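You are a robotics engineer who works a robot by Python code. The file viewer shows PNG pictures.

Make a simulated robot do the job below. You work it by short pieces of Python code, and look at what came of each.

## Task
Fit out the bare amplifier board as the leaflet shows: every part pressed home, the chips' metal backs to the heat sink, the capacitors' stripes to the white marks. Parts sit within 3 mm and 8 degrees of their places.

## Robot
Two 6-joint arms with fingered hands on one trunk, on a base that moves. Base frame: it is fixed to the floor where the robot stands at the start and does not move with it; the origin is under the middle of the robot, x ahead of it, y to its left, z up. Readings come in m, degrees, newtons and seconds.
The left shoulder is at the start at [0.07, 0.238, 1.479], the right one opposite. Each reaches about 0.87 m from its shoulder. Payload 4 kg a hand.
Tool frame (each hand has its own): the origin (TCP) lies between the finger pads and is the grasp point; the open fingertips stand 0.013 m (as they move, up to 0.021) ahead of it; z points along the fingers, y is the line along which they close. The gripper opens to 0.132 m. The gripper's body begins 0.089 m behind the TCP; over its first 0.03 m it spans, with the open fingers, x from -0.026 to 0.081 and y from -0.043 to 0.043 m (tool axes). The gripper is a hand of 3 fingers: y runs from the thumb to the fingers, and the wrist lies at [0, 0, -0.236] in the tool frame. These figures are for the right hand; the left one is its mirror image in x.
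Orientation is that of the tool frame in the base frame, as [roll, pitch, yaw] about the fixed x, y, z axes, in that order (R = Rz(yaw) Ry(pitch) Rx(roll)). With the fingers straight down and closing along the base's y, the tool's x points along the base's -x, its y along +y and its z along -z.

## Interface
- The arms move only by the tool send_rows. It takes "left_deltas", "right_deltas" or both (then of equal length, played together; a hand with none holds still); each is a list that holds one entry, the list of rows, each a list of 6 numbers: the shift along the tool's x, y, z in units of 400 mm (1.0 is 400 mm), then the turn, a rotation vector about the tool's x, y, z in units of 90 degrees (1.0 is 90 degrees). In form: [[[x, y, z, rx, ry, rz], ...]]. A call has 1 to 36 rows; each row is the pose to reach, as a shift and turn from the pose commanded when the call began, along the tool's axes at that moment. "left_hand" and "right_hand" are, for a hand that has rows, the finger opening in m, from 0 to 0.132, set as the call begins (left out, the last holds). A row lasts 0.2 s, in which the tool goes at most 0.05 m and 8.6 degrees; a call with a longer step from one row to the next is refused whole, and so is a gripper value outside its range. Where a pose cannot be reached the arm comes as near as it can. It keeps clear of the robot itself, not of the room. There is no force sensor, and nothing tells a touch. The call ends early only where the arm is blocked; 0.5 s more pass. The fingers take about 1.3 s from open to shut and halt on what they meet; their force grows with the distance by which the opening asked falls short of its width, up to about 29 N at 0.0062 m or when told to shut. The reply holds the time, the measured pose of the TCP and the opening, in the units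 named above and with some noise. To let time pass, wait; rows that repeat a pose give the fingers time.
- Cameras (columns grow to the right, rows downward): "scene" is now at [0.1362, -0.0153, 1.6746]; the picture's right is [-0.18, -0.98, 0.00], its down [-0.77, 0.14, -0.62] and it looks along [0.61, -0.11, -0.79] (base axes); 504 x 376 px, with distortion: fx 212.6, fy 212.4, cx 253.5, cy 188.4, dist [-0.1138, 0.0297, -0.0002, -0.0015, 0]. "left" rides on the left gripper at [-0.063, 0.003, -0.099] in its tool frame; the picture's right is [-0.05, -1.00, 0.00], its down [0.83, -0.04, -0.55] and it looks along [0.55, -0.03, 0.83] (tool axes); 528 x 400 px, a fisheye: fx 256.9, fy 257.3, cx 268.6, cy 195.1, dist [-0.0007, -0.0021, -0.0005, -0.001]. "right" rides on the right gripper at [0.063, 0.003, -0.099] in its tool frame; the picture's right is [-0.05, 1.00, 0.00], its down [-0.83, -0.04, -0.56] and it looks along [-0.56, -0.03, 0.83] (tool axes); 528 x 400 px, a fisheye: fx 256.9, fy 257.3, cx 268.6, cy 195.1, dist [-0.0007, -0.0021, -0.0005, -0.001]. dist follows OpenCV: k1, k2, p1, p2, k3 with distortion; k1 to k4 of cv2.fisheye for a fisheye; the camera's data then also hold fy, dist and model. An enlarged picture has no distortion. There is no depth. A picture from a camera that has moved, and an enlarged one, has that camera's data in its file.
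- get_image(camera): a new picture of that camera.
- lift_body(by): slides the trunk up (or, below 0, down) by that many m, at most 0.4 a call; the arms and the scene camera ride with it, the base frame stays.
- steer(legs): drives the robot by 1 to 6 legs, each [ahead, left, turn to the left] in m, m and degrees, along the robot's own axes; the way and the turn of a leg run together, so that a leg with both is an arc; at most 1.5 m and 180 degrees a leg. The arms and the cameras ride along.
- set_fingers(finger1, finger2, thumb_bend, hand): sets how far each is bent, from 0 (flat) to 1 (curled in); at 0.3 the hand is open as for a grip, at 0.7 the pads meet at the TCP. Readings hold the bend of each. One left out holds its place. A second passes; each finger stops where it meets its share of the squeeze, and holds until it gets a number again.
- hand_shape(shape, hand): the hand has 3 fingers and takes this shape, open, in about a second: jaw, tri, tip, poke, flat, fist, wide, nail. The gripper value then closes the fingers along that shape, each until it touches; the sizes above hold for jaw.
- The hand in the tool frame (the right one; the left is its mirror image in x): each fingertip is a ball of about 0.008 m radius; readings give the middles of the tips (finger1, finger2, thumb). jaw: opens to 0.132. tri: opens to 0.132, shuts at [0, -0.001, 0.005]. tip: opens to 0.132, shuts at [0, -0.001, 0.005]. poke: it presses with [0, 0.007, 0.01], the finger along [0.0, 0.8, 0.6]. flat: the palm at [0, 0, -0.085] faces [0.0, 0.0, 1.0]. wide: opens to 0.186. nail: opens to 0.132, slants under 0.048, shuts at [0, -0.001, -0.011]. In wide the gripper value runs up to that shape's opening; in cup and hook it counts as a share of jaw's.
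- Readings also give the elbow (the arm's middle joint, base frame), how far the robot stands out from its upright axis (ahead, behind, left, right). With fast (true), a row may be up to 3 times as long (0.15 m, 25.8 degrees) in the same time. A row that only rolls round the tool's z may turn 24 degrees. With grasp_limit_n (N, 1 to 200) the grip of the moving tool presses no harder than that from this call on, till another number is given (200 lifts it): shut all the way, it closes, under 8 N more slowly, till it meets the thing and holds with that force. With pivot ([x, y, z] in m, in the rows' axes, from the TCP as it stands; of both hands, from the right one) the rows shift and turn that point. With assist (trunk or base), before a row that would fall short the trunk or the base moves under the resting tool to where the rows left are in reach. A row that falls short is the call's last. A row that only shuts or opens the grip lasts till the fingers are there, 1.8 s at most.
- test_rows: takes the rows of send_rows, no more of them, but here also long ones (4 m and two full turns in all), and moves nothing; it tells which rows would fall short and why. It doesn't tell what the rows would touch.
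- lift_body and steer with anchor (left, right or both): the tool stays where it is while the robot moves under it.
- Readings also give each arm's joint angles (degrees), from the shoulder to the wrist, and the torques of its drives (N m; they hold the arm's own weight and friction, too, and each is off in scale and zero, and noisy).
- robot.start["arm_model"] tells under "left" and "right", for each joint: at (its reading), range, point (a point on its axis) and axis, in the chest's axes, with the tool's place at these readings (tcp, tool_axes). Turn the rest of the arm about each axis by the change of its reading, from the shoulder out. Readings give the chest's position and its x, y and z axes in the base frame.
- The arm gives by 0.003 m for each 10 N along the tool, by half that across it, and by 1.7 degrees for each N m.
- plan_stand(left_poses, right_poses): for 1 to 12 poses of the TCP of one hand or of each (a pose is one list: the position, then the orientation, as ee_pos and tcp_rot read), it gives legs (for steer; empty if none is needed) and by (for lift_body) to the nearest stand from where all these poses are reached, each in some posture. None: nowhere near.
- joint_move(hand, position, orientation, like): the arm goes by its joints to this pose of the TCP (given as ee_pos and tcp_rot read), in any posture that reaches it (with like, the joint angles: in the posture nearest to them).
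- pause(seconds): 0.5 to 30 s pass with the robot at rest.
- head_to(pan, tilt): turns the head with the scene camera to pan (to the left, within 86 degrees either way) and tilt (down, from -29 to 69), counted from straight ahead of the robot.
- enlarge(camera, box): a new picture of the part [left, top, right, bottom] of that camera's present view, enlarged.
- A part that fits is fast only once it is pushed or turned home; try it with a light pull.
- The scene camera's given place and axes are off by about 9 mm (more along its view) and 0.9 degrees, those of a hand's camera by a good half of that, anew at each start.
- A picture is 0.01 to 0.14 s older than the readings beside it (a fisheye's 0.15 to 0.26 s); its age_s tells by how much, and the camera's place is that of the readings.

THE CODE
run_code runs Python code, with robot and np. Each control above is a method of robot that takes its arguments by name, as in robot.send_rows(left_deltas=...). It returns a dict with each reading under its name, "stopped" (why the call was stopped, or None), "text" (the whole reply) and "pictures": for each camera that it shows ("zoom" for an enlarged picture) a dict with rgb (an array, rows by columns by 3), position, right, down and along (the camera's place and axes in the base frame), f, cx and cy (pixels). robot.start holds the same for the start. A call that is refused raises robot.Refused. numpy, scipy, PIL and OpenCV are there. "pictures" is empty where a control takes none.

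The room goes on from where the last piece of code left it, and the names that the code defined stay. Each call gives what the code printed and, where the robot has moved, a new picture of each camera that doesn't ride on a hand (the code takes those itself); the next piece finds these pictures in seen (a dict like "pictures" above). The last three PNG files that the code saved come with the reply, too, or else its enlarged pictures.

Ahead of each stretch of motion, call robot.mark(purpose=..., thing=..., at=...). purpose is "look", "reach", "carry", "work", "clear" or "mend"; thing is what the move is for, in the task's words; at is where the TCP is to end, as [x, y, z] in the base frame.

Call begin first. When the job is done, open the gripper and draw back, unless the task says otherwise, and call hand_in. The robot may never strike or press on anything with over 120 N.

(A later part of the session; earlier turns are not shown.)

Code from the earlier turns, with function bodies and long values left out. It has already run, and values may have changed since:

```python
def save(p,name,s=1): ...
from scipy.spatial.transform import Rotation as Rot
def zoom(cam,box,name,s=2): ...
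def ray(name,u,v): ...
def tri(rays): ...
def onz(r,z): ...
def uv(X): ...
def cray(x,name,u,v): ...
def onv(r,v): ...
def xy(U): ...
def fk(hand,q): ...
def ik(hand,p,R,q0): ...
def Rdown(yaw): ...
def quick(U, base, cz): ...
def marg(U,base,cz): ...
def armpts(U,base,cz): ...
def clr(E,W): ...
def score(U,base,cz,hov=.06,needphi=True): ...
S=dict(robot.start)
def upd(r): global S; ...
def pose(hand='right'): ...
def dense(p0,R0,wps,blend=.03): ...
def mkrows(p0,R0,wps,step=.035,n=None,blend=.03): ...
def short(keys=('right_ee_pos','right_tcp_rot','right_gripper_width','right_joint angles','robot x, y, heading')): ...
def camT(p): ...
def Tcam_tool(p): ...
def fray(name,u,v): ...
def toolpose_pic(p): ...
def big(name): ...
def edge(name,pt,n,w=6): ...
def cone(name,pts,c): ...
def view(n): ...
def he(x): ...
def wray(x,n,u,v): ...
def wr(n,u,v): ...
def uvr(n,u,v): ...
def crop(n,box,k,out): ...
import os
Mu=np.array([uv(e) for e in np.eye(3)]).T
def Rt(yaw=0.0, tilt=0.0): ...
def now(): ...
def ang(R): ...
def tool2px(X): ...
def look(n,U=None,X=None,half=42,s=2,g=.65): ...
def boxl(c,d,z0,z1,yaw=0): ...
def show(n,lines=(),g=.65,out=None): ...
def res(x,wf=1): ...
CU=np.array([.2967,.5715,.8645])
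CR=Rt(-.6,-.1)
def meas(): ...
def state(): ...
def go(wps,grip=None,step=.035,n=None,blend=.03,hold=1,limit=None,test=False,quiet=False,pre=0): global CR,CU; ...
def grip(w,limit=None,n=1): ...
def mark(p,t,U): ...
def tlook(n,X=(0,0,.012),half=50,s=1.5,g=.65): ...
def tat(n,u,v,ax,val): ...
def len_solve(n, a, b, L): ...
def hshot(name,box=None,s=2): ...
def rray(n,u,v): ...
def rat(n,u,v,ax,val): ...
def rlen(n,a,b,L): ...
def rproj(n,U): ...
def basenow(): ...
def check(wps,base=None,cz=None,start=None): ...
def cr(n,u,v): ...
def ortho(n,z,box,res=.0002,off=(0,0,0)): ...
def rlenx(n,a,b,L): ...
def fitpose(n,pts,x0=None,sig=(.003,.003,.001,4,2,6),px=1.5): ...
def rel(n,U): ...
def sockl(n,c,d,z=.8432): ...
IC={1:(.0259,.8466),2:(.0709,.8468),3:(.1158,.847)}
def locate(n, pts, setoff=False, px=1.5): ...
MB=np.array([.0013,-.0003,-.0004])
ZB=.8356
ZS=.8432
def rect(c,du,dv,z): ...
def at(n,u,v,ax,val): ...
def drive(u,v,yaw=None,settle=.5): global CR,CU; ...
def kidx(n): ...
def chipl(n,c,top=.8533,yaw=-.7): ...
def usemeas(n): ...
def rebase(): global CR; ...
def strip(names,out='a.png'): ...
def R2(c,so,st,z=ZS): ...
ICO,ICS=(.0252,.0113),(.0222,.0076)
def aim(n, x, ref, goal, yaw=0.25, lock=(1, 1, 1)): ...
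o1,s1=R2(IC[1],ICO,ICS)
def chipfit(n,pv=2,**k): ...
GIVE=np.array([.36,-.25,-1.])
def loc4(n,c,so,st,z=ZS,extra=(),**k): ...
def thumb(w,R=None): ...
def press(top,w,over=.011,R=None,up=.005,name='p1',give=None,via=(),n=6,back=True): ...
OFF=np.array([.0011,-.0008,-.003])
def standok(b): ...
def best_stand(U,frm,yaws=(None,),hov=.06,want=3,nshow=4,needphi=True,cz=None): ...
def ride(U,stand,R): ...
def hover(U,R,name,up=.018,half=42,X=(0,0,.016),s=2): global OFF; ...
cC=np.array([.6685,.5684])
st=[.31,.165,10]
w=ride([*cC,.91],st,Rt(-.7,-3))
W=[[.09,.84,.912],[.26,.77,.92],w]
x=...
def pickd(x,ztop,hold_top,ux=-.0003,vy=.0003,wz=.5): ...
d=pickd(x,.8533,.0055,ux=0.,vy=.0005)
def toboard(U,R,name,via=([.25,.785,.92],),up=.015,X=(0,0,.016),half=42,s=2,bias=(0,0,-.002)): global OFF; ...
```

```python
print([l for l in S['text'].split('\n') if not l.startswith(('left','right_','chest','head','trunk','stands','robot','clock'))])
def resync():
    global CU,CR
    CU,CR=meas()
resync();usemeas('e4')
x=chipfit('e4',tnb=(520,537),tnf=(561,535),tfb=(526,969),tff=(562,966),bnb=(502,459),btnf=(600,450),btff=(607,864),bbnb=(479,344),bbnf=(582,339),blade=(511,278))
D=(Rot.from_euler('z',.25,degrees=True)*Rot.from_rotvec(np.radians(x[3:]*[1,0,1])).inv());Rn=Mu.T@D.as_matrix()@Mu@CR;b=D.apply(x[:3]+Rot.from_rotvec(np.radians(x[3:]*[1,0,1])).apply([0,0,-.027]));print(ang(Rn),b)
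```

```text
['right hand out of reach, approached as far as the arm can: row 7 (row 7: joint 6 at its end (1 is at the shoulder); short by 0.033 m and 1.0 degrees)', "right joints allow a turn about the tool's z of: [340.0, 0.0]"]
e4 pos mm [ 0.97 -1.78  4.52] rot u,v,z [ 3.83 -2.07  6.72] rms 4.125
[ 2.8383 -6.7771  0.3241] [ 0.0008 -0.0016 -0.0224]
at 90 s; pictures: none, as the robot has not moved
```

```python
_go=go
def go(wps,**k):
    if k.get('test'): return _go(wps,**k)
    r=_go(wps,**k)
    bad=[l for l in r['text'].split('\n') if 'out of reach' in l or 'blocked' in l]
    if bad or r.get('stopped'):
        print(bad);resync();raise RuntimeError('move fell short')
    return r
Rn=Rt(2.6,-6.6)
toboard([IC[3][0]-.0006,IC[3][1]+.0014,.8755],Rn,'e5',via=(([.16,.835,.912],Rn),));show('e5',[sockl('e5',IC[3],ICS)])
```

```text
q1,q2,q4,q6,ez,phi min [22.39  6.72 53.16 83.59  1.12 15.39] max [35.49 18.79 77.85 95.81  1.15 16.79] forearm clr 0.073 hand clr 0.08
cmd [0.1139 0.8487 0.8779] meas-cmd mm [ 0.5 -0.9  1.8] ang [ 2.86 -6.63 -0.23] w 0.0 q [39.9, 7.2, 0.0, 46.2, 7.0, -92.8, -166.8] t 91.9
at 92 s; pictures: scene, e5.png
```

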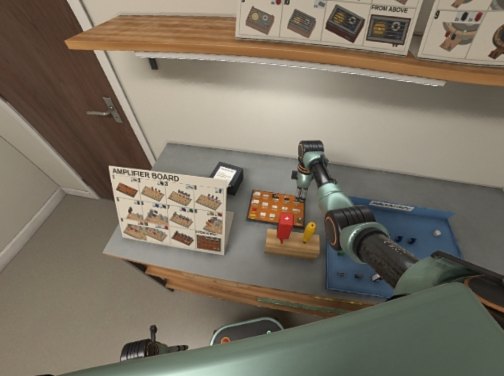

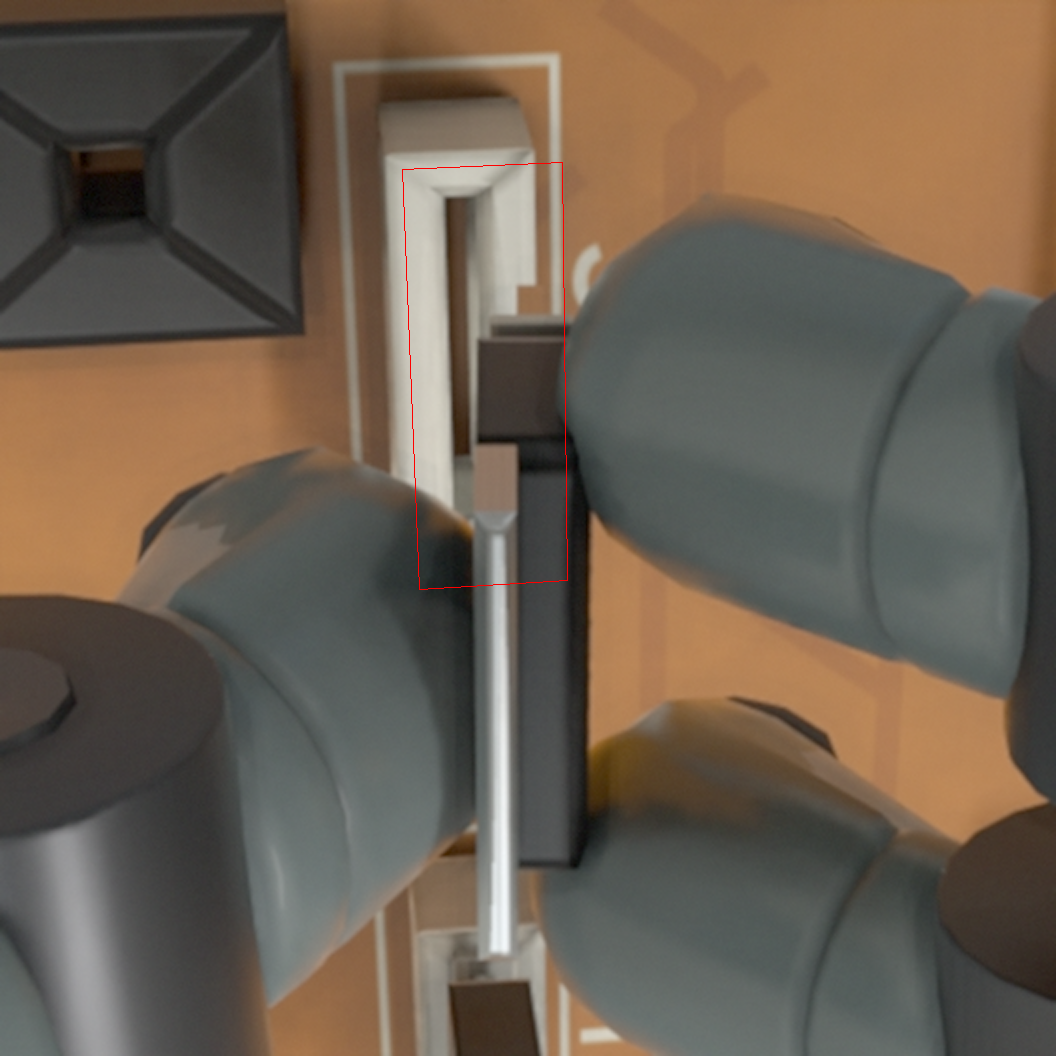

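```python
o2,s2=R2(IC[2],ICO,ICS)
T=loc4('e5',IC[3],ICO,ICS,onb=(338,68),onf=(555,60),snb=(385,154),snf=(535,148),extra=[(s2['nb'],(417,932)),(s2['nf'],(543,926))])
x=chipfit('e5',tnb=(473,515),tnf=(516,514),tfb=(478,957),tff=(515,956),bnb=(475,446),bbnb=(478,339),blade=(530,286))
U,Rn=aim('e5',x,(0,0,-.027),[*IC[3],.8645-.027],lock=(1,0,1));print(U,ang(Rn),U-CU)
```

```text
e5 TCP in board frame [0.1152 0.8475 0.8785] minus reading [-0.6  0.1 -0.7] minus cmd [ 1.3 -1.2  0.6] rms 3.6
e5 pos mm [1.28 0.12 4.35] rot u,v,z [-5.58 -0.22 -0.65] rms 1.155
[0.1131 0.8484 0.8595] [ 3.4988 -1.0223 -0.0286] [-0.0008 -0.0003 -0.0184]
at 92 s; pictures: none, as the robot has not moved
```

```python
U=U+[.0004,0,0]
go([(U+[0,0,.0075],Rn)],n=4,hold=1);tlook('e6',X=(0,0,.016),s=1.5,half=42)
```

```text
cmd [0.1135 0.8484 0.867 ] meas-cmd mm [ 3.1 -2.8  3.3] ang [ 3.38 -1.21 -0.35] w 0.0003 q [34.0, 6.9, 0.0, 54.7, 5.6, -90.0, -166.3] t 93.1
at 93 s; pictures: scene, e6.png
```

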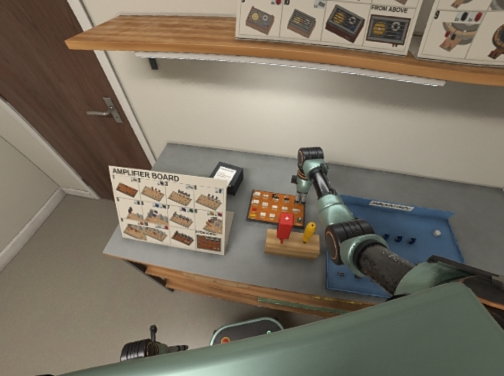

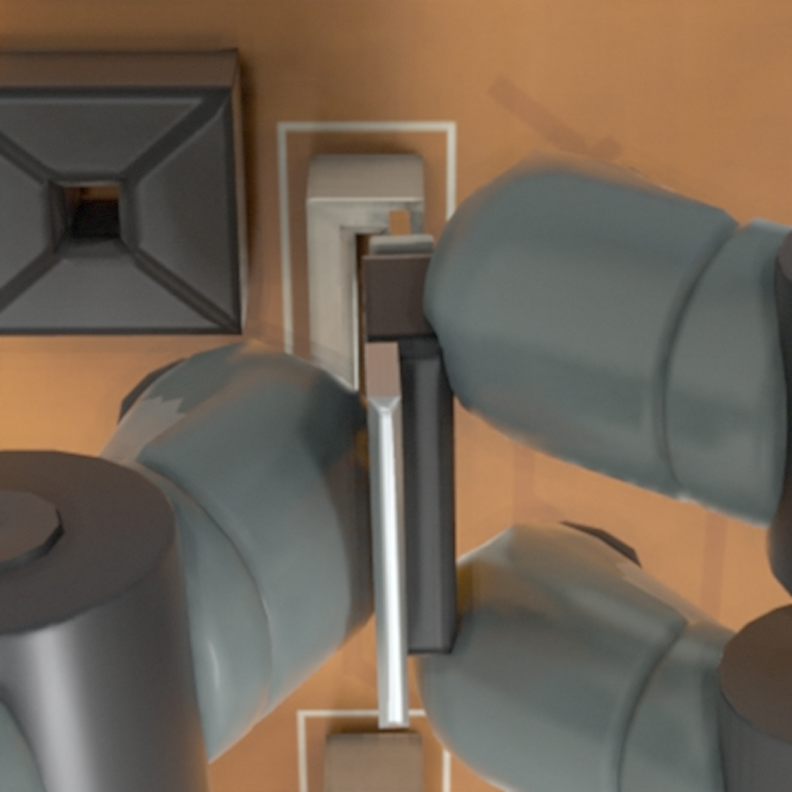

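```python
T=loc4('e6',IC[3],ICO,ICS,onb=(281,126),onf=(452,126),snb=(307,199),snf=(425,198),extra=[(o2['nb'],(301,713))])
x=chipfit('e6',tnb=(368,398),tnf=(401,397),tfb=(380,727),tff=(408,726),bnb=(365,344),bbnb=(364,256),blade=(399,211))
U,Rn=aim('e6',x,(0,0,-.027),[*IC[3],.8645-.027],lock=(0,0,0));print(U,ang(Rn),U-CU)
go([[U[0],U[1],CU[2]-.001],U+[0,0,.005]],n=4,hold=1,blend=.001);tlook('e7',X=(0,0,.016),s=1.5,half=42)
```

```text
e6 TCP in board frame [0.1177 0.8455 0.87  ] minus reading [-0.2  0.2  0.1] minus cmd [ 4.1 -2.9  3. ] rms 2.9
e6 pos mm [ 1.47 -1.21  5.71] rot u,v,z [ 1.12 -1.59  1.35] rms 1.065
[0.1095 0.8506 0.8557] [ 3.4988 -1.0223 -0.0286] [-0.0041  0.0021 -0.0113]
cmd [0.1095 0.8506 0.8607] meas-cmd mm [ 1.3 -2.2  4. ] ang [ 3.37 -1.18 -0.4 ] w 0.0002 q [35.3, 6.3, 0.0, 51.7, 5.0, -88.4, -166.2] t 94.4
at 94 s; pictures: scene, e7.png
```

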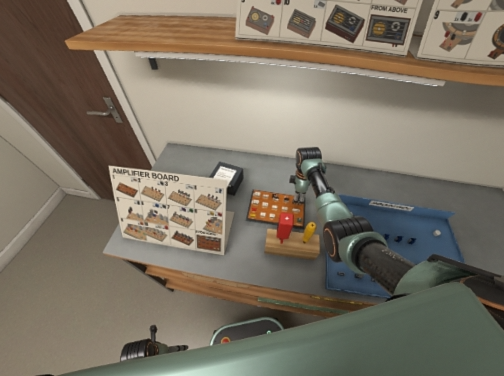

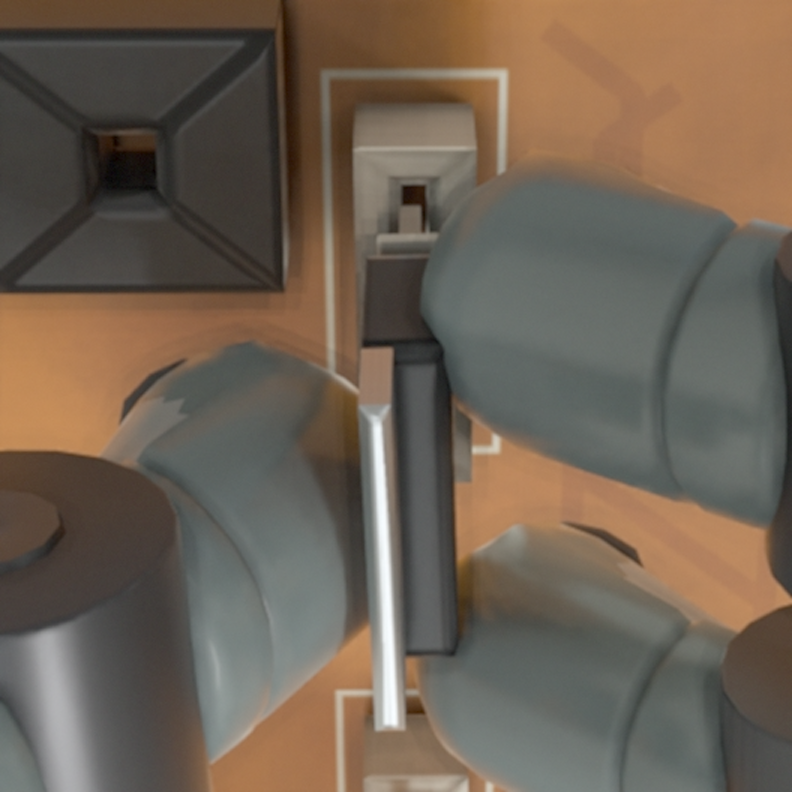

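```python
T=loc4('e7',IC[3],ICO,ICS,onb=(325,74),onf=(504,73),off=(497,450),snb=(354,149),snf=(477,148),sff=(472,482),extra=[(o2['nb'],(339,693))])
U=U+[.0015,-.0007,0]
mark('work','third chip',U)
go([U+[0,0,.002],U,U+GIVE*.004],n=5,limit=8,hold=1,blend=.001);tlook('e8',X=(0,0,.016),s=1,half=42);print(S['right_joint torques'],S['right_fingertips'])
```

```text
e7 TCP in board frame [0.1125 0.8484 0.8646] minus reading [0.4 0.3 0.3] minus cmd [ 3.  -2.1  3.9] rms 3.2
cmd [0.1124 0.8489 0.8517] meas-cmd mm [-0.7 -0.5  6.5] ang [ 3.37 -0.94 -0.33] w 0.0001 q [35.3, 6.4, 0.0, 50.4, 5.2, -86.9, -166.4] t 95.7
[8.54, 1.75, 0.28, 3.49, -0.16, 0.06, 0.03] [[0.0115, 0.0085, 0.0046], [-0.0115, 0.0076, 0.0063], [0.0001, -0.0078, 0.0044]]
at 96 s; pictures: scene, e8.png
```

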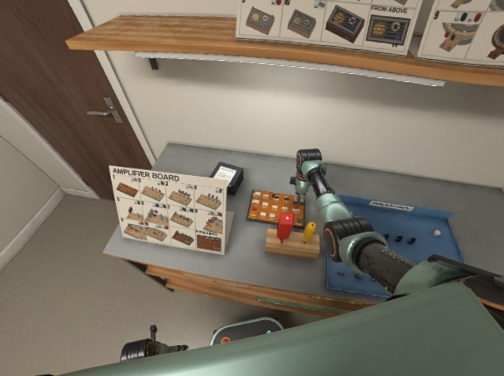

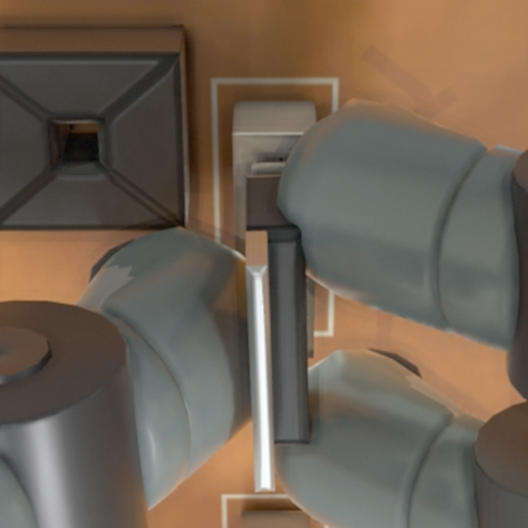

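```python
OFF=np.array([.003,-.002,.003])
go([U+[0,0,.001]],n=2,grip=.02,limit=4,hold=1,quiet=True)
Up=press([IC[3][0]-.0003,IC[3][1]+.0015,.8648],.02,over=.011,up=.007,R=Rt(1.5,-2),via=[U+[0,0,.026]],give=(.36,-.33,-1))
go([Up+[0,0,.003],Up+[.001,.014,.009]],step=.008,blend=.003,hold=1);tlook('e9',X=(0,0,.035),s=2,half=36)
```

```text
cmd [0.1169 0.8285 0.864 ] meas-cmd mm [-1.7  0.5 13.3] ang [ 1.77 -1.01  0.12] w 0.0187 q [30.2, 7.0, 0.0, 61.9, 6.6, -93.2, -164.0] t 100.4
[3.36, 4.32, 0.15, 1.0, -0.82, -0.65, 0.1]
cmd [0.114  0.8462 0.884 ] meas-cmd mm [ 1.2 -0.1  2.8] ang [ 1.61 -2.11 -0.09] w 0.0199 q [34.4, 7.2, 0.0, 57.1, 6.4, -93.7, -164.4] t 102.5
at 102 s; pictures: scene, p1.png, e9.png
```

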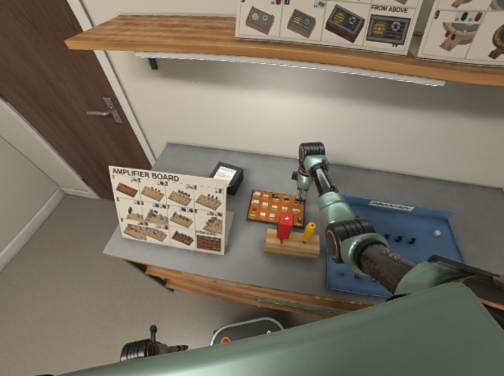

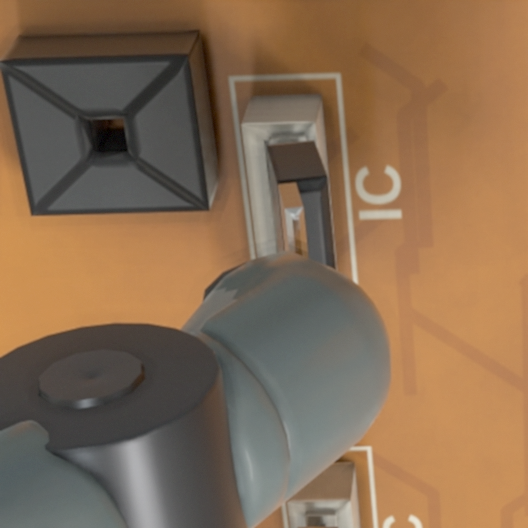

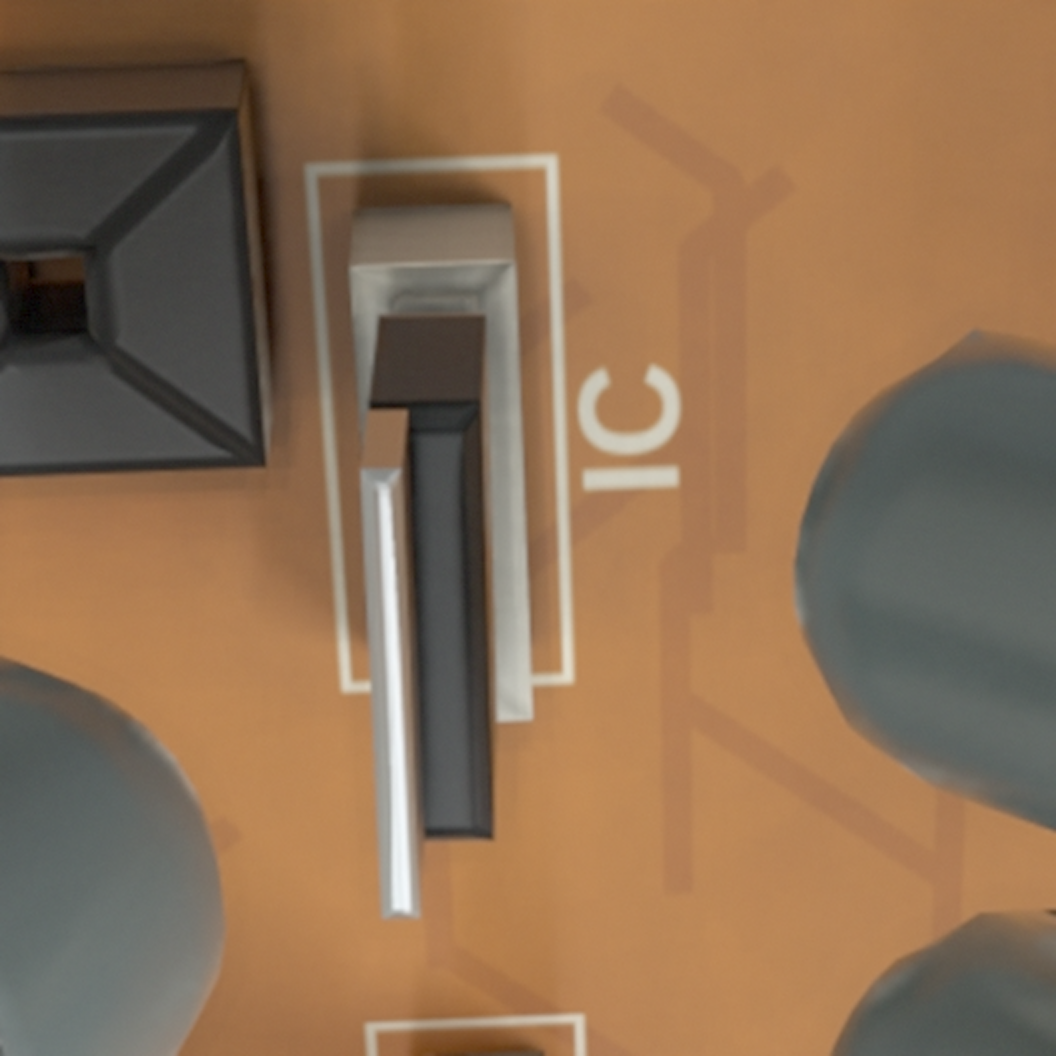

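```python
T=loc4('e9',IC[3],ICO,ICS,onb=(310,167),onf=(552,158),off=(570,681),ofb=(345,690),snb=(350,265),snf=(516,262),sff=(533,720))
x=chipfit('e9',10,tnb=(361,469),tnf=(403,468),tfb=(383,920),tff=(420,918),bnb=(368,409),btnf=(480,401),btff=(494,838),bbnb=(379,316),bbnf=(485,315));print(x[:3]+T)
for nm,p in [('H2 nb',(0,0)),('H2 nf',(240,110)),('H2 ff',(265,465))][1:]: print(nm,rat('e9',*p,'z',ZS-T[2])+T)
print('plate',at('h3b',268,236,'z',.8625),at('h3b',245,239,'z',.8625),at('h3b',134,247,'z',.8625))
cS=np.array([.355,.7349])
mark('reach','heat sink',[*cS,.8625])
OFF=np.array([.001,.001,.002]);Rs=Rt(-.7,-3);t=np.r_[cS,.880]-OFF
W=[([.14,.835,.905],Rt(0,-2.5)),([.30,.76,.91],Rs),t+[0,0,.018],t];check(W)
go(W,blend=.04,hold=3);tlook('f1',X=(0,0,.016),s=2,half=110);usemeas('f1')
```

```text
e9 TCP in board frame [0.1163 0.8445 0.885 ] minus reading [-0.2 -1.2 -1.5] minus cmd [ 2.3 -1.6  0.9] rms 4.8
e9 pos mm [ -0.79   3.21 -21.67] rot u,v,z [-1.74 -0.29 -0.57] rms 1.08
[0.1155 0.8478 0.8633]
H2 nf [0.1336 0.8549 0.8432]
H2 ff [0.1177 0.8549 0.8432]
plate [0.4242 0.7316 0.8625] [0.4241 0.7365 0.8625] [0.4241 0.7599 0.8625]
q1,q2,q4,q6,ez,phi min [-3.87  6.74 55.37 82.06  1.12 15.76] max [34.73 46.   91.63 94.8   1.17 18.49] forearm clr 0.073 hand clr 0.066
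cmd [0.354  0.7339 0.878 ] meas-cmd mm [ 1.  -2.2  4.1] ang [-0.75 -2.82 -0.32] w 0.0207 q [-3.0, 44.3, 0.0, 89.5, 45.0, -89.3, -158.6] t 105.7
at 106 s; pictures: scene, f1.png
```

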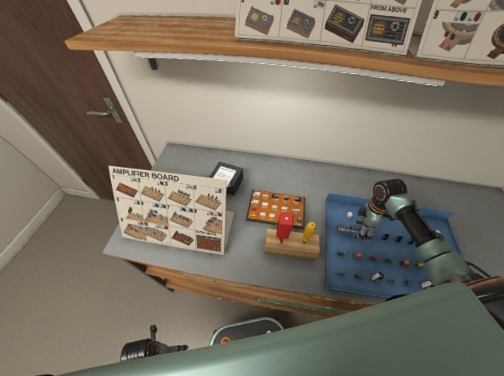

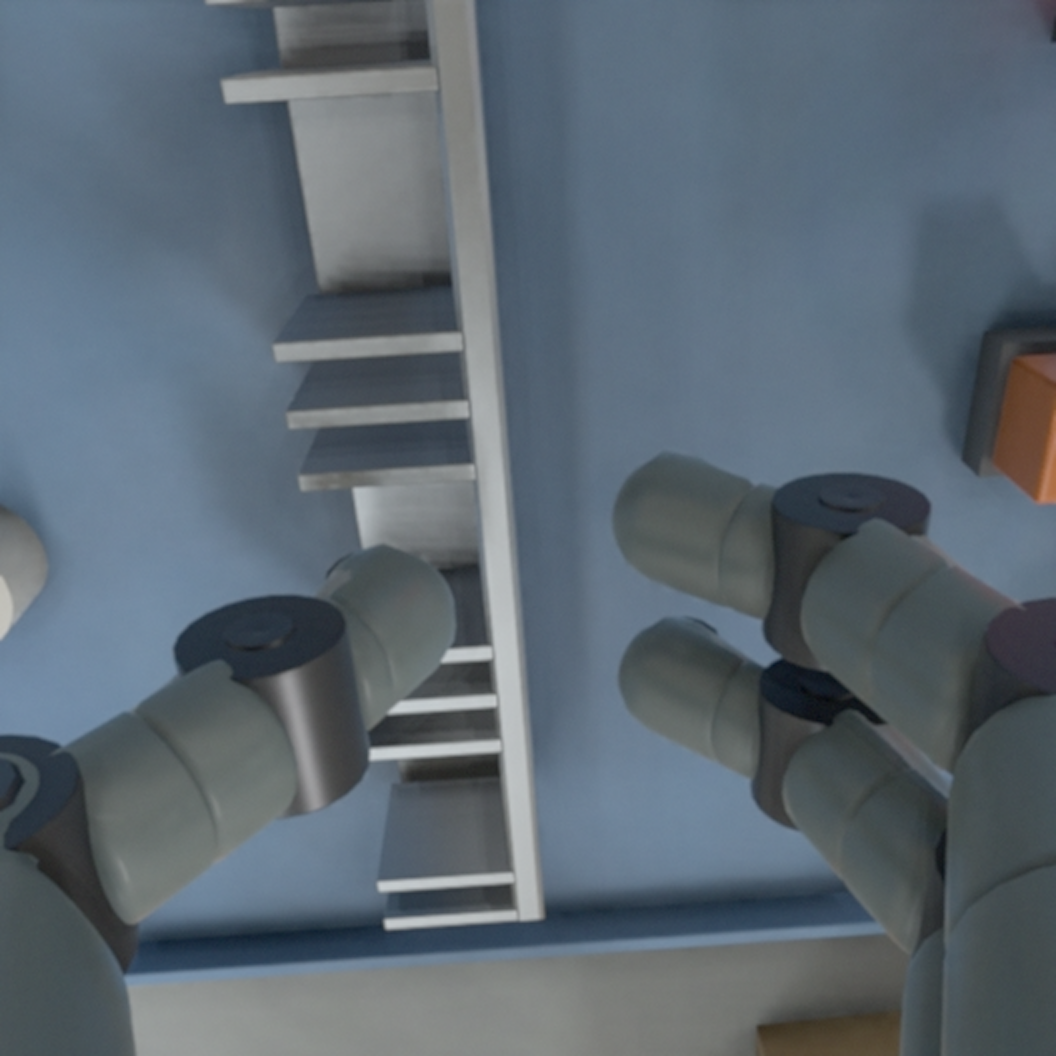

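```python
pts=[((.0587,.0255,0),(223,92)),((.0587,.0025,0),(437,78)),((.0308,.0255,0),(274,353)),((.0308,.0025,0),(462,342)),((.0225,.0255,0),(288,420)),((.0225,.0025,0),(469,409)),((.0142,.0255,0),(300,483)),((.0142,.0025,0),(475,472)),((-.0142,.0025,0),(492,653)),((-.0225,.0025,0),(496,702)),((-.0308,.0025,0),(501,746)),((-.0587,.0255,0),(377,886)),((-.0587,.0025,0),(513,878)),((-.068,.0255,0),(385,923)),((-.068,.0025,0),(518,915)),((-.069,-.0025,0),(545,919))]
x=fitpose('f1',pts,[0,0,-.018,0,0,0],(.01,.01,.01,1,1,5))
for m_,p in pts[:2]+pts[6:9]+pts[-4:]:print(Rot.from_rotvec(np.radians(x[3:])).inv().apply(rat('f1',*p,'z',x[2])-x[:3]).round(4),end=' ')
print('floor',rat('f1',319,291,'u',x[0]+.0318)-x[:3])
d=pickd(x,.8625,.0003,ux=0.,vy=.0004,wz=.3)
go([(CU+d*[1,1,.4],Rt(x[5],-3)),(CU+d,Rt(x[5],-3))],step=.007,blend=.004,hold=2)
tlook('d2',X=(0,0,.008),s=1,half=60)
grip(0,limit=15);tlook('d3',X=(0,0,.008),s=1,half=60);strip(['d2','d3'])
```

```text
f1 pos mm [ -0.72   3.82 -18.97] rot u,v,z [-0.38 -0.42 -0.76] rms 0.795
[ 0.0586  0.0256 -0.0003] [ 0.0587  0.0025 -0.0004] [0.0141 0.0255 0.0001] [ 0.014   0.0024 -0.0001] [-0.0138  0.0024  0.0001] [-0.0585  0.0025  0.0004] [-0.067   0.0255  0.0007] [-0.0673  0.0022  0.0005] [-0.0687 -0.0025  0.0005] floor [ 0.0318  0.0241 -0.0321]
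part at [0.3556 0.7353 0.8627] move [-0.0007  0.0034 -0.0193]
cmd [0.3533 0.7373 0.8587] meas-cmd mm [ 1.5 -0.6  4.1] ang [-0.76 -2.9  -0.21] w 0.0207 q [-1.1, 41.3, 0.0, 85.0, 42.1, -88.0, -161.5] t 107.2
cmd [0.3533 0.7373 0.8587] meas-cmd mm [ 1.7 -0.7  4.2] ang [-0.76 -2.9  -0.22] w 0.0017 q [-1.2, 41.4, 0.0, 85.0, 42.1, -88.0, -161.5] t 108.5
tips [[0.0115, 0.0086, 0.0061], [-0.0118, 0.0091, 0.0053], [0.0005, -0.0093, 0.0029]] [0.69, 0.7, 0.7]
at 109 s; pictures: scene, a.png
```

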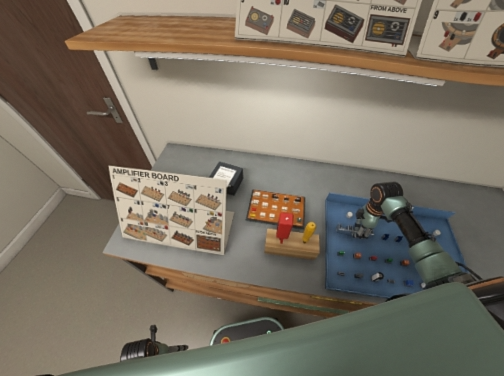

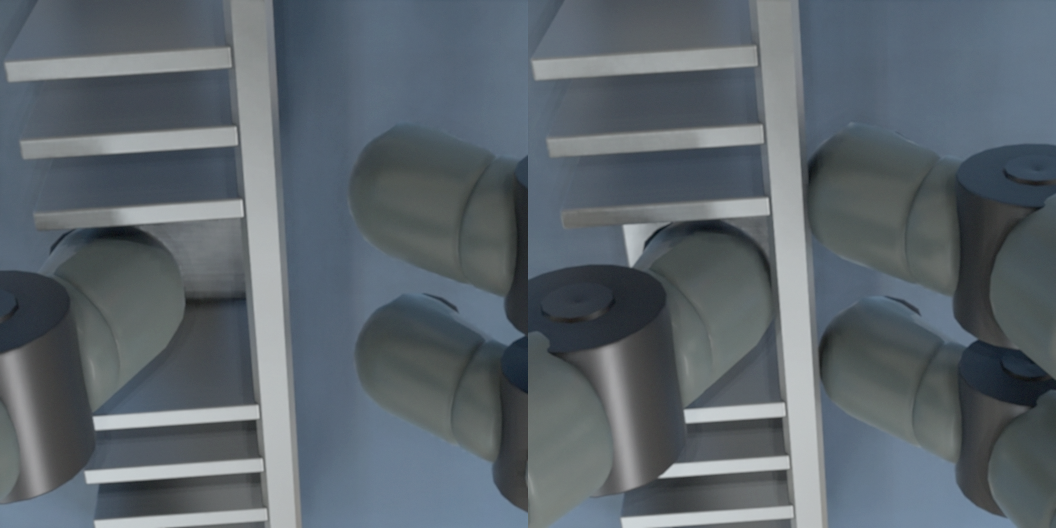

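```python
mark('carry','heat sink',[.0709,.852,.872])
go([CU+[0,0,.02]],step=.006,hold=1);tlook('f2',X=(0,0,.008),s=2,half=110);usemeas('f2');print(S['right_fingertips'])
```

```text
cmd [0.3533 0.7373 0.8787] meas-cmd mm [ 2.1 -0.9  3.7] ang [-0.75 -3.01 -0.29] w 0.0005 q [-1.9, 43.9, 0.0, 88.3, 44.6, -89.7, -159.4] t 110.1
[[0.0115, 0.0086, 0.0061], [-0.0118, 0.0091, 0.0053], [0.0009, -0.0076, 0.0033]]
at 110 s; pictures: scene, f2.png
```

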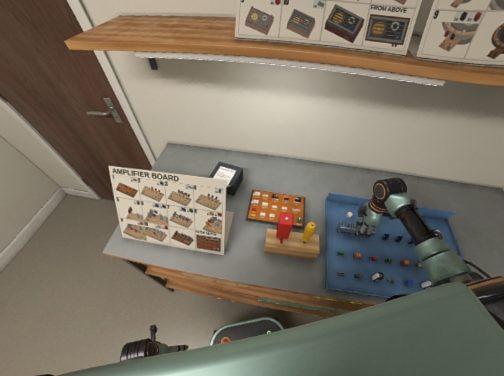

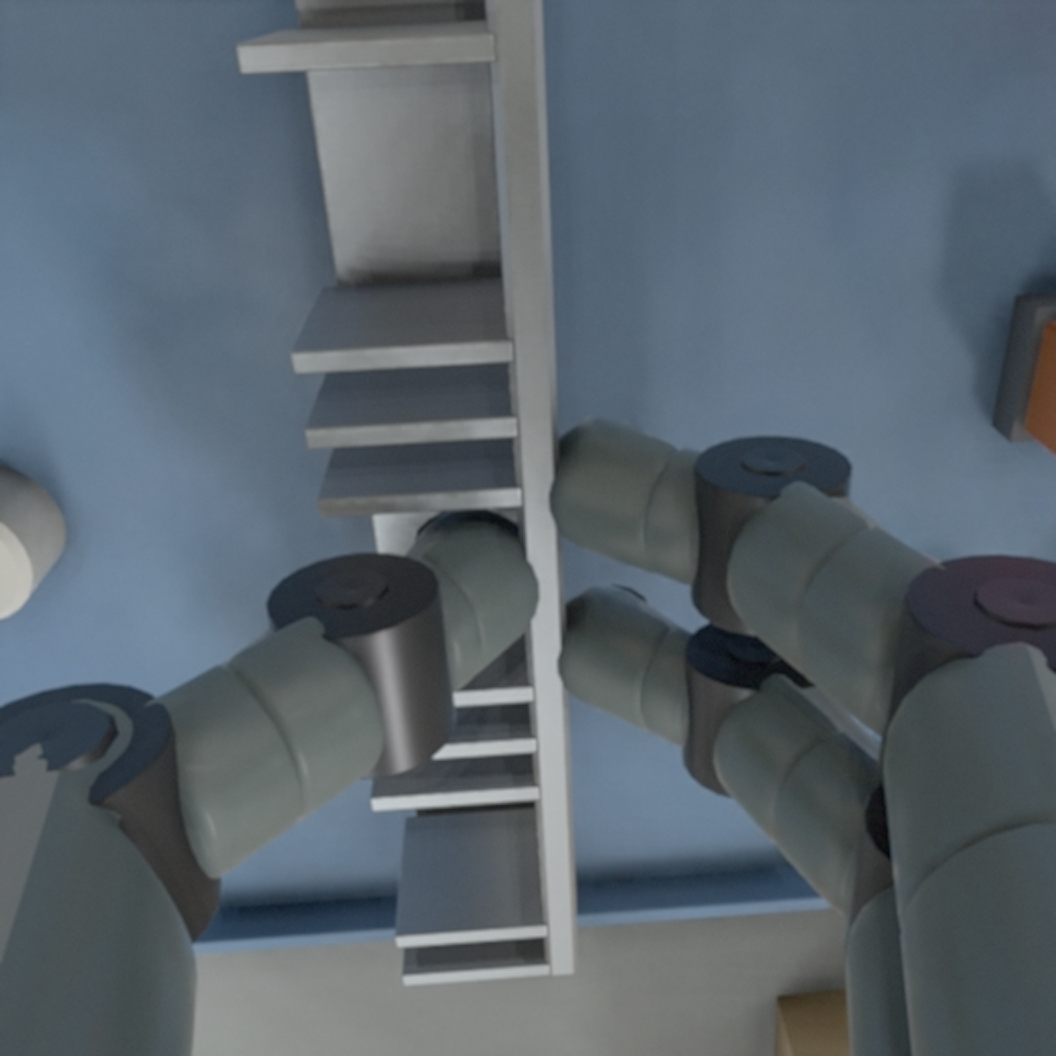

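```python
SK={'a':.0587,'b':.0308,'c':.0225,'d':.0141,'e':-.0139,'f':-.0225,'g':-.0308,'h':-.0585,'i':-.0673}
def sinkfit(n,extra=(),**k):
    pts=[((SK[a[0]],.0255 if a[1]=='t' else .0025,0),b) for a,b in k.items()]+list(extra)
    return fitpose(n,pts,[0,0,0,0,0,0],(.01,.01,.01,10,5,5))
x=sinkfit('f2',at=(238,59),ar=(494,46),bt=(293,363),br=(512,351),ct=(307,438),cr=(517,427),dt=(320,507),dr=(521,497),er=(532,694),fr=(536,745),gt=(372,803),gr=(539,794),ht=(396,940),hr=(547,932),it=(404,978),ir=(549,970),extra=[((-.0687,-.0025,0),(574,974)),((.0318,.0241,-.031),(337,286))])
x=sinkfit('f1',at=(223,92),ar=(437,78),bt=(274,353),br=(462,342),ct=(288,420),cr=(469,409),dt=(300,483),dr=(475,472),er=(492,653),fr=(496,702),gr=(501,746),ht=(377,886),hr=(513,878),it=(385,923),ir=(518,915),extra=[((-.0687,-.0025,0),(545,919)),((.0318,.0241,-.031),(319,291))])
```

```text
f2 pos mm [-1.32 -1.39  0.13] rot u,v,z [ 0.53 -0.31 -1.44] rms 1.665
f1 pos mm [ -0.73   3.82 -19.07] rot u,v,z [ 0.11 -0.06 -0.72] rms 0.645
at 110 s; pictures: none, as the robot has not moved
```

```python
Rn=Rt(.9,-3.4);OFF=np.array([.0015,-.001,.0025])
t=np.array([.0709+.0013,.8521+.0014+.003,.902])-OFF
W=[([.345,.745,.908],Rt(0,-3)),([.22,.83,.912],Rn),(t+[0,0,.008],Rn),t];check(W)
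go(W,blend=.04,step=.028,hold=3);tlook('f3',X=(0,0,.02),s=2,half=120);usemeas('f3');print(S['right_fingertips'])
```

```text
q1,q2,q4,q6,ez,phi min [-2.51  2.63 48.57 82.51  1.13 13.27] max [40.79 44.88 91.54 93.74  1.17 19.24] forearm clr 0.073 hand clr 0.09
cmd [0.0707 0.8575 0.8995] meas-cmd mm [ 0.6 -3.1  3.4] ang [ 1.14 -3.31 -0.34] w 0.0007 q [41.0, 3.0, 0.0, 49.3, 3.1, -93.5, -162.0] t 114.6
[[0.0115, 0.0086, 0.0061], [-0.0115, 0.0077, 0.005], [0.0009, -0.0076, 0.0033]]
at 115 s; pictures: scene, f3.png
```

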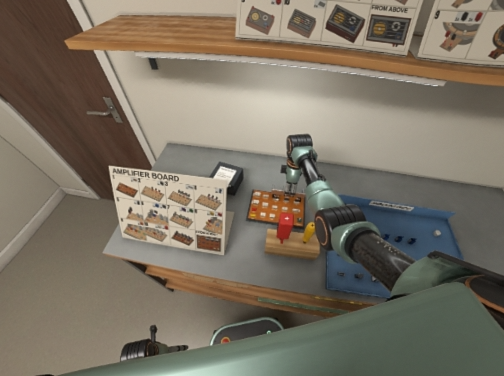

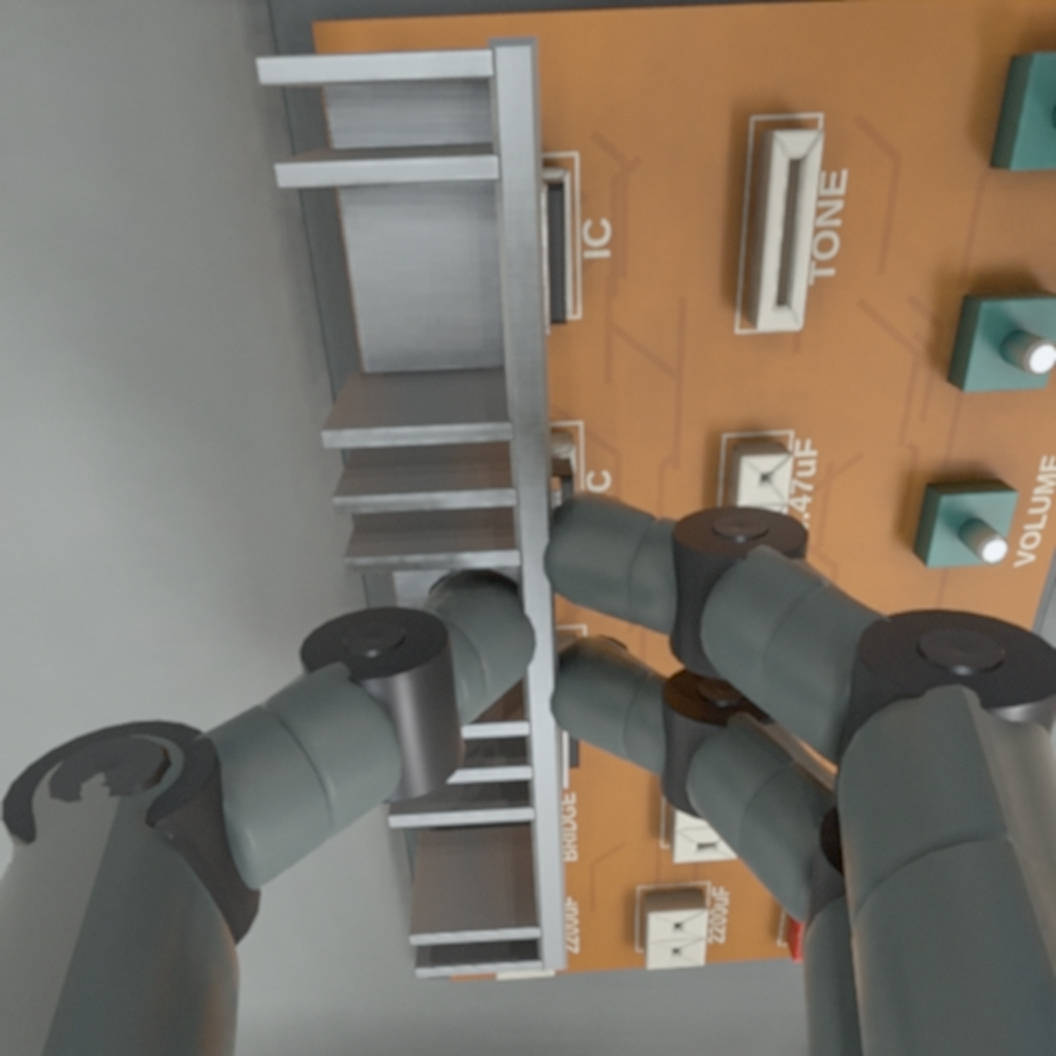

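```python
o3,s3=R2(IC[3],ICO,ICS)
T=locate('f3',[((.1474,.8822,ZB),(314,21)),(o3['nf'],(578,153)),(o3['ff'],(580,317)),(o2['nf'],(582,423)),(o1['nf'],(585,627)),((.0605,.762,.8526),(993,549)),((.0966,.7621,.8528),(1041,358)),((.0735,.8058,.843),(766,478)),((-.0611,.8173,.843),(676,951))])
SK['j']=.0675
x=sinkfit('f3',jt=(259,72),jr=(492,64),at=(277,177),ar=(497,168),bt=(323,440),br=(511,433),ct=(334,504),cr=(515,497),dt=(345,564),dr=(518,558),er=(528,729),fr=(531,773),gt=(390,821),gr=(533,815),ht=(411,939),hr=(539,932),it=(416,972),ir=(541,965),extra=[((-.0687,-.0025,0),(561,968)),((.0687,-.0025,0),(533,44)),((.0318,.0241,-.031),(362,373))])
U,Rn=aim('f3',x,(0,.0115,-.037),[.0709,.8636,.8367]);print(U,ang(Rn),U-CU)
```

```text
f3 TCP in board frame [0.0726 0.8538 0.9012] minus reading [-0.  -0.4 -1.3] minus cmd [ 1.9 -3.7  1.7] rms 1.1
f3 pos mm [-1.19 -0.96 -0.08] rot u,v,z [-0.45 -0.7   0.19] rms 2.13
[0.0703 0.8568 0.8721] [ 0.9853 -2.9472  0.7193] [-0.0004 -0.0007 -0.0274]
at 115 s; pictures: none, as the robot has not moved
```

```python
U,Rn=aim('f3',x,(0,.0115,-.037),[.0709,.8636,.8367],lock=(1,.4,1))
go([(np.r_[U[0],U[1]+.0022,.897],Rn),[U[0],U[1]+.0022,.885],[U[0],U[1]+.0005,.879]],step=.005,blend=.003,hold=2);tlook('f4',X=(0,0,.02),s=1.5,half=120);print(S['right_joint torques'])
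```

```text
cmd [0.07   0.8573 0.879 ] meas-cmd mm [ 0.  -1.8  3.9] ang [ 1.07 -3.05 -0.11] w 0.0007 q [41.7, 2.9, 0.0, 44.4, 2.9, -88.9, -162.1] t 116.4
[12.71, 0.95, 0.24, 6.1, 0.08, -0.19, 0.05]
at 116 s; pictures: scene, f4.png
```

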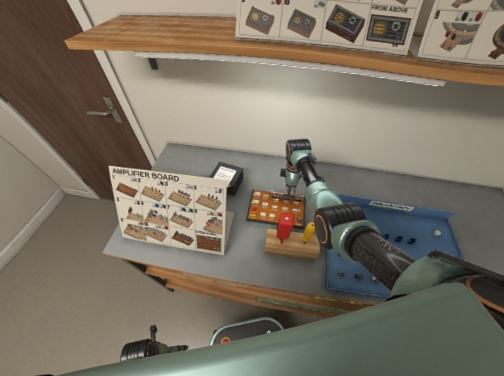

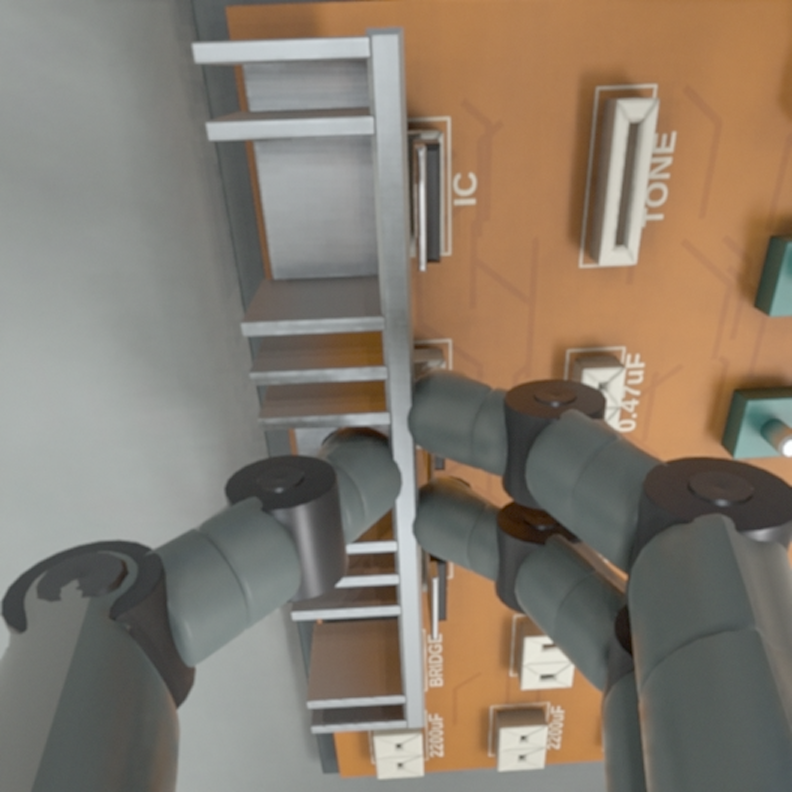

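```python
T=locate('f4',[((.1474,.8822,ZB),(226,7)),(o3['nf'],(449,118)),(o3['ff'],(451,254)),(o2['nf'],(451,341)),((.0735,.8058,.843),(606,389)),((-.0611,.8173,.843),(523,759)),((-.0614,.8592,.843),(398,765)),((-.0513,.8592,.843),(397,746))])
x=sinkfit('f4',jt=(194,54),jr=(369,48),at=(208,132),ar=(373,126),bt=(242,329),br=(383,324),ct=(251,378),cr=(386,373),dt=(259,423),dr=(389,418),er=(396,547),fr=(398,580),gt=(292,616),gr=(400,611),ht=(308,704),hr=(404,699),it=(312,729),ir=(406,724),extra=[((-.0687,-.0025,0),(421,726)),((.0687,-.0025,0),(400,33)),((.0318,.0241,-.031),(272,280))])
U,Rn=aim('f4',x,(0,.0115,-.037),[.0709,.8636,.8367],lock=(0,0,0));print(U,U-CU)
mark('work','heat sink',U)
go([[U[0],U[1],U[2]+.005],U,U+GIVE*.003],n=6,blend=.001,hold=2);tlook('f5',X=(0,0,.02),s=1.5,half=120);print(S['right_joint torques'],S['right_fingertips'])
```

```text
f4 TCP in board frame [0.0727 0.8553 0.8811] minus reading [ 1.3  0.1 -1.4] minus cmd [ 2.7 -2.   2.1] rms 1.5
f4 pos mm [-1.18 -0.98 -0.05] rot u,v,z [-0.29 -0.4   0.11] rms 1.56
[0.0692 0.8553 0.8717] [-0.0008 -0.002  -0.0073]
cmd [0.0703 0.8546 0.8687] meas-cmd mm [-0.4 -2.   5. ] ang [ 1.31 -2.91 -0.04] w 0.0006 q [41.7, 2.8, 0.0, 42.7, 3.0, -87.2, -162.3] t 118.1
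[11.32, 3.34, 0.2, 4.64, -0.51, 0.54, 0.06] [[0.0115, 0.0086, 0.0061], [-0.0115, 0.0077, 0.005], [0.0009, -0.0076, 0.0033]]
at 118 s; pictures: scene, f5.png
```

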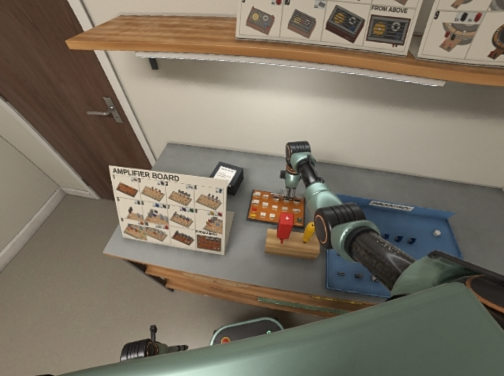

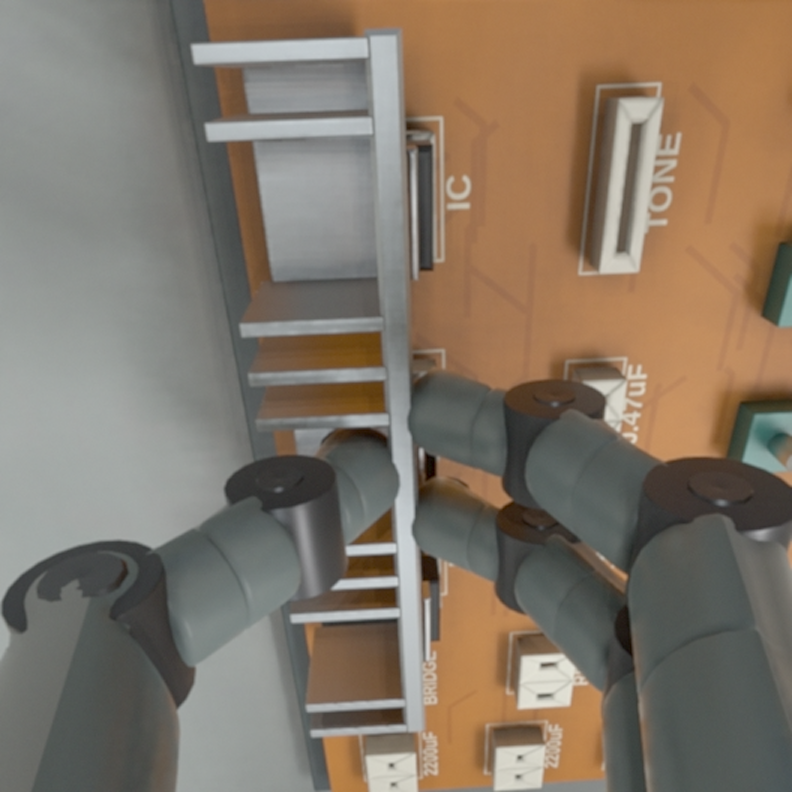

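```python
OFF=np.array([.0022,-.002,.002])
go([U+[0,0,.001]],n=2,grip=.02,limit=5,hold=1,quiet=True)
Rp=Rt(0,-1)
Up=press([.0709+.063,.8636,.872],.02,over=.013,up=.007,R=Rp,via=[U+[0,0,.021]],give=(.33,-.28,-1),name='p1')
Up=press([.0709-.063,.8636,.872],.02,over=.014,up=.007,R=Rp,via=[Up+[0,0,.009]],give=(.38,-.28,-1),name='p2');strip(['p1','p2'])
go([Up+[0,0,.004],Up+[.03,.0,.025],[.072,.84,.915]],step=.015,blend=.008,hold=2);tlook('f6',X=(0,-.012,.04),s=2,half=120);usemeas('f6')
```

```text
cmd [0.136  0.8435 0.8699] meas-cmd mm [-2.2  2.7 18.3] ang [0.19 0.9  0.37] w 0.0211 q [31.1, 9.6, 0.0, 61.6, 8.4, -92.3, -163.7] t 123.9
[0.82, 2.42, 0.26, -1.77, -0.43, -1.46, 0.07]
cmd [0.011  0.8433 0.8689] meas-cmd mm [-4.3  3.6 17.6] ang [0.25 0.86 0.62] w 0.0221 q [42.2, -3.5, 0.0, 43.8, -2.3, -85.1, -156.7] t 129.7
[-0.16, 2.88, 0.23, -1.84, -0.88, -2.01, 0.13]
cmd [0.072 0.84  0.915] meas-cmd mm [ 1.5 -1.8  4.5] ang [ 0.07 -1.04  0.13] w 0.0208 q [34.6, 2.6, 0.0, 63.2, 2.6, -98.7, -160.1] t 132.0
at 132 s; pictures: scene, a.png, f6.png
```

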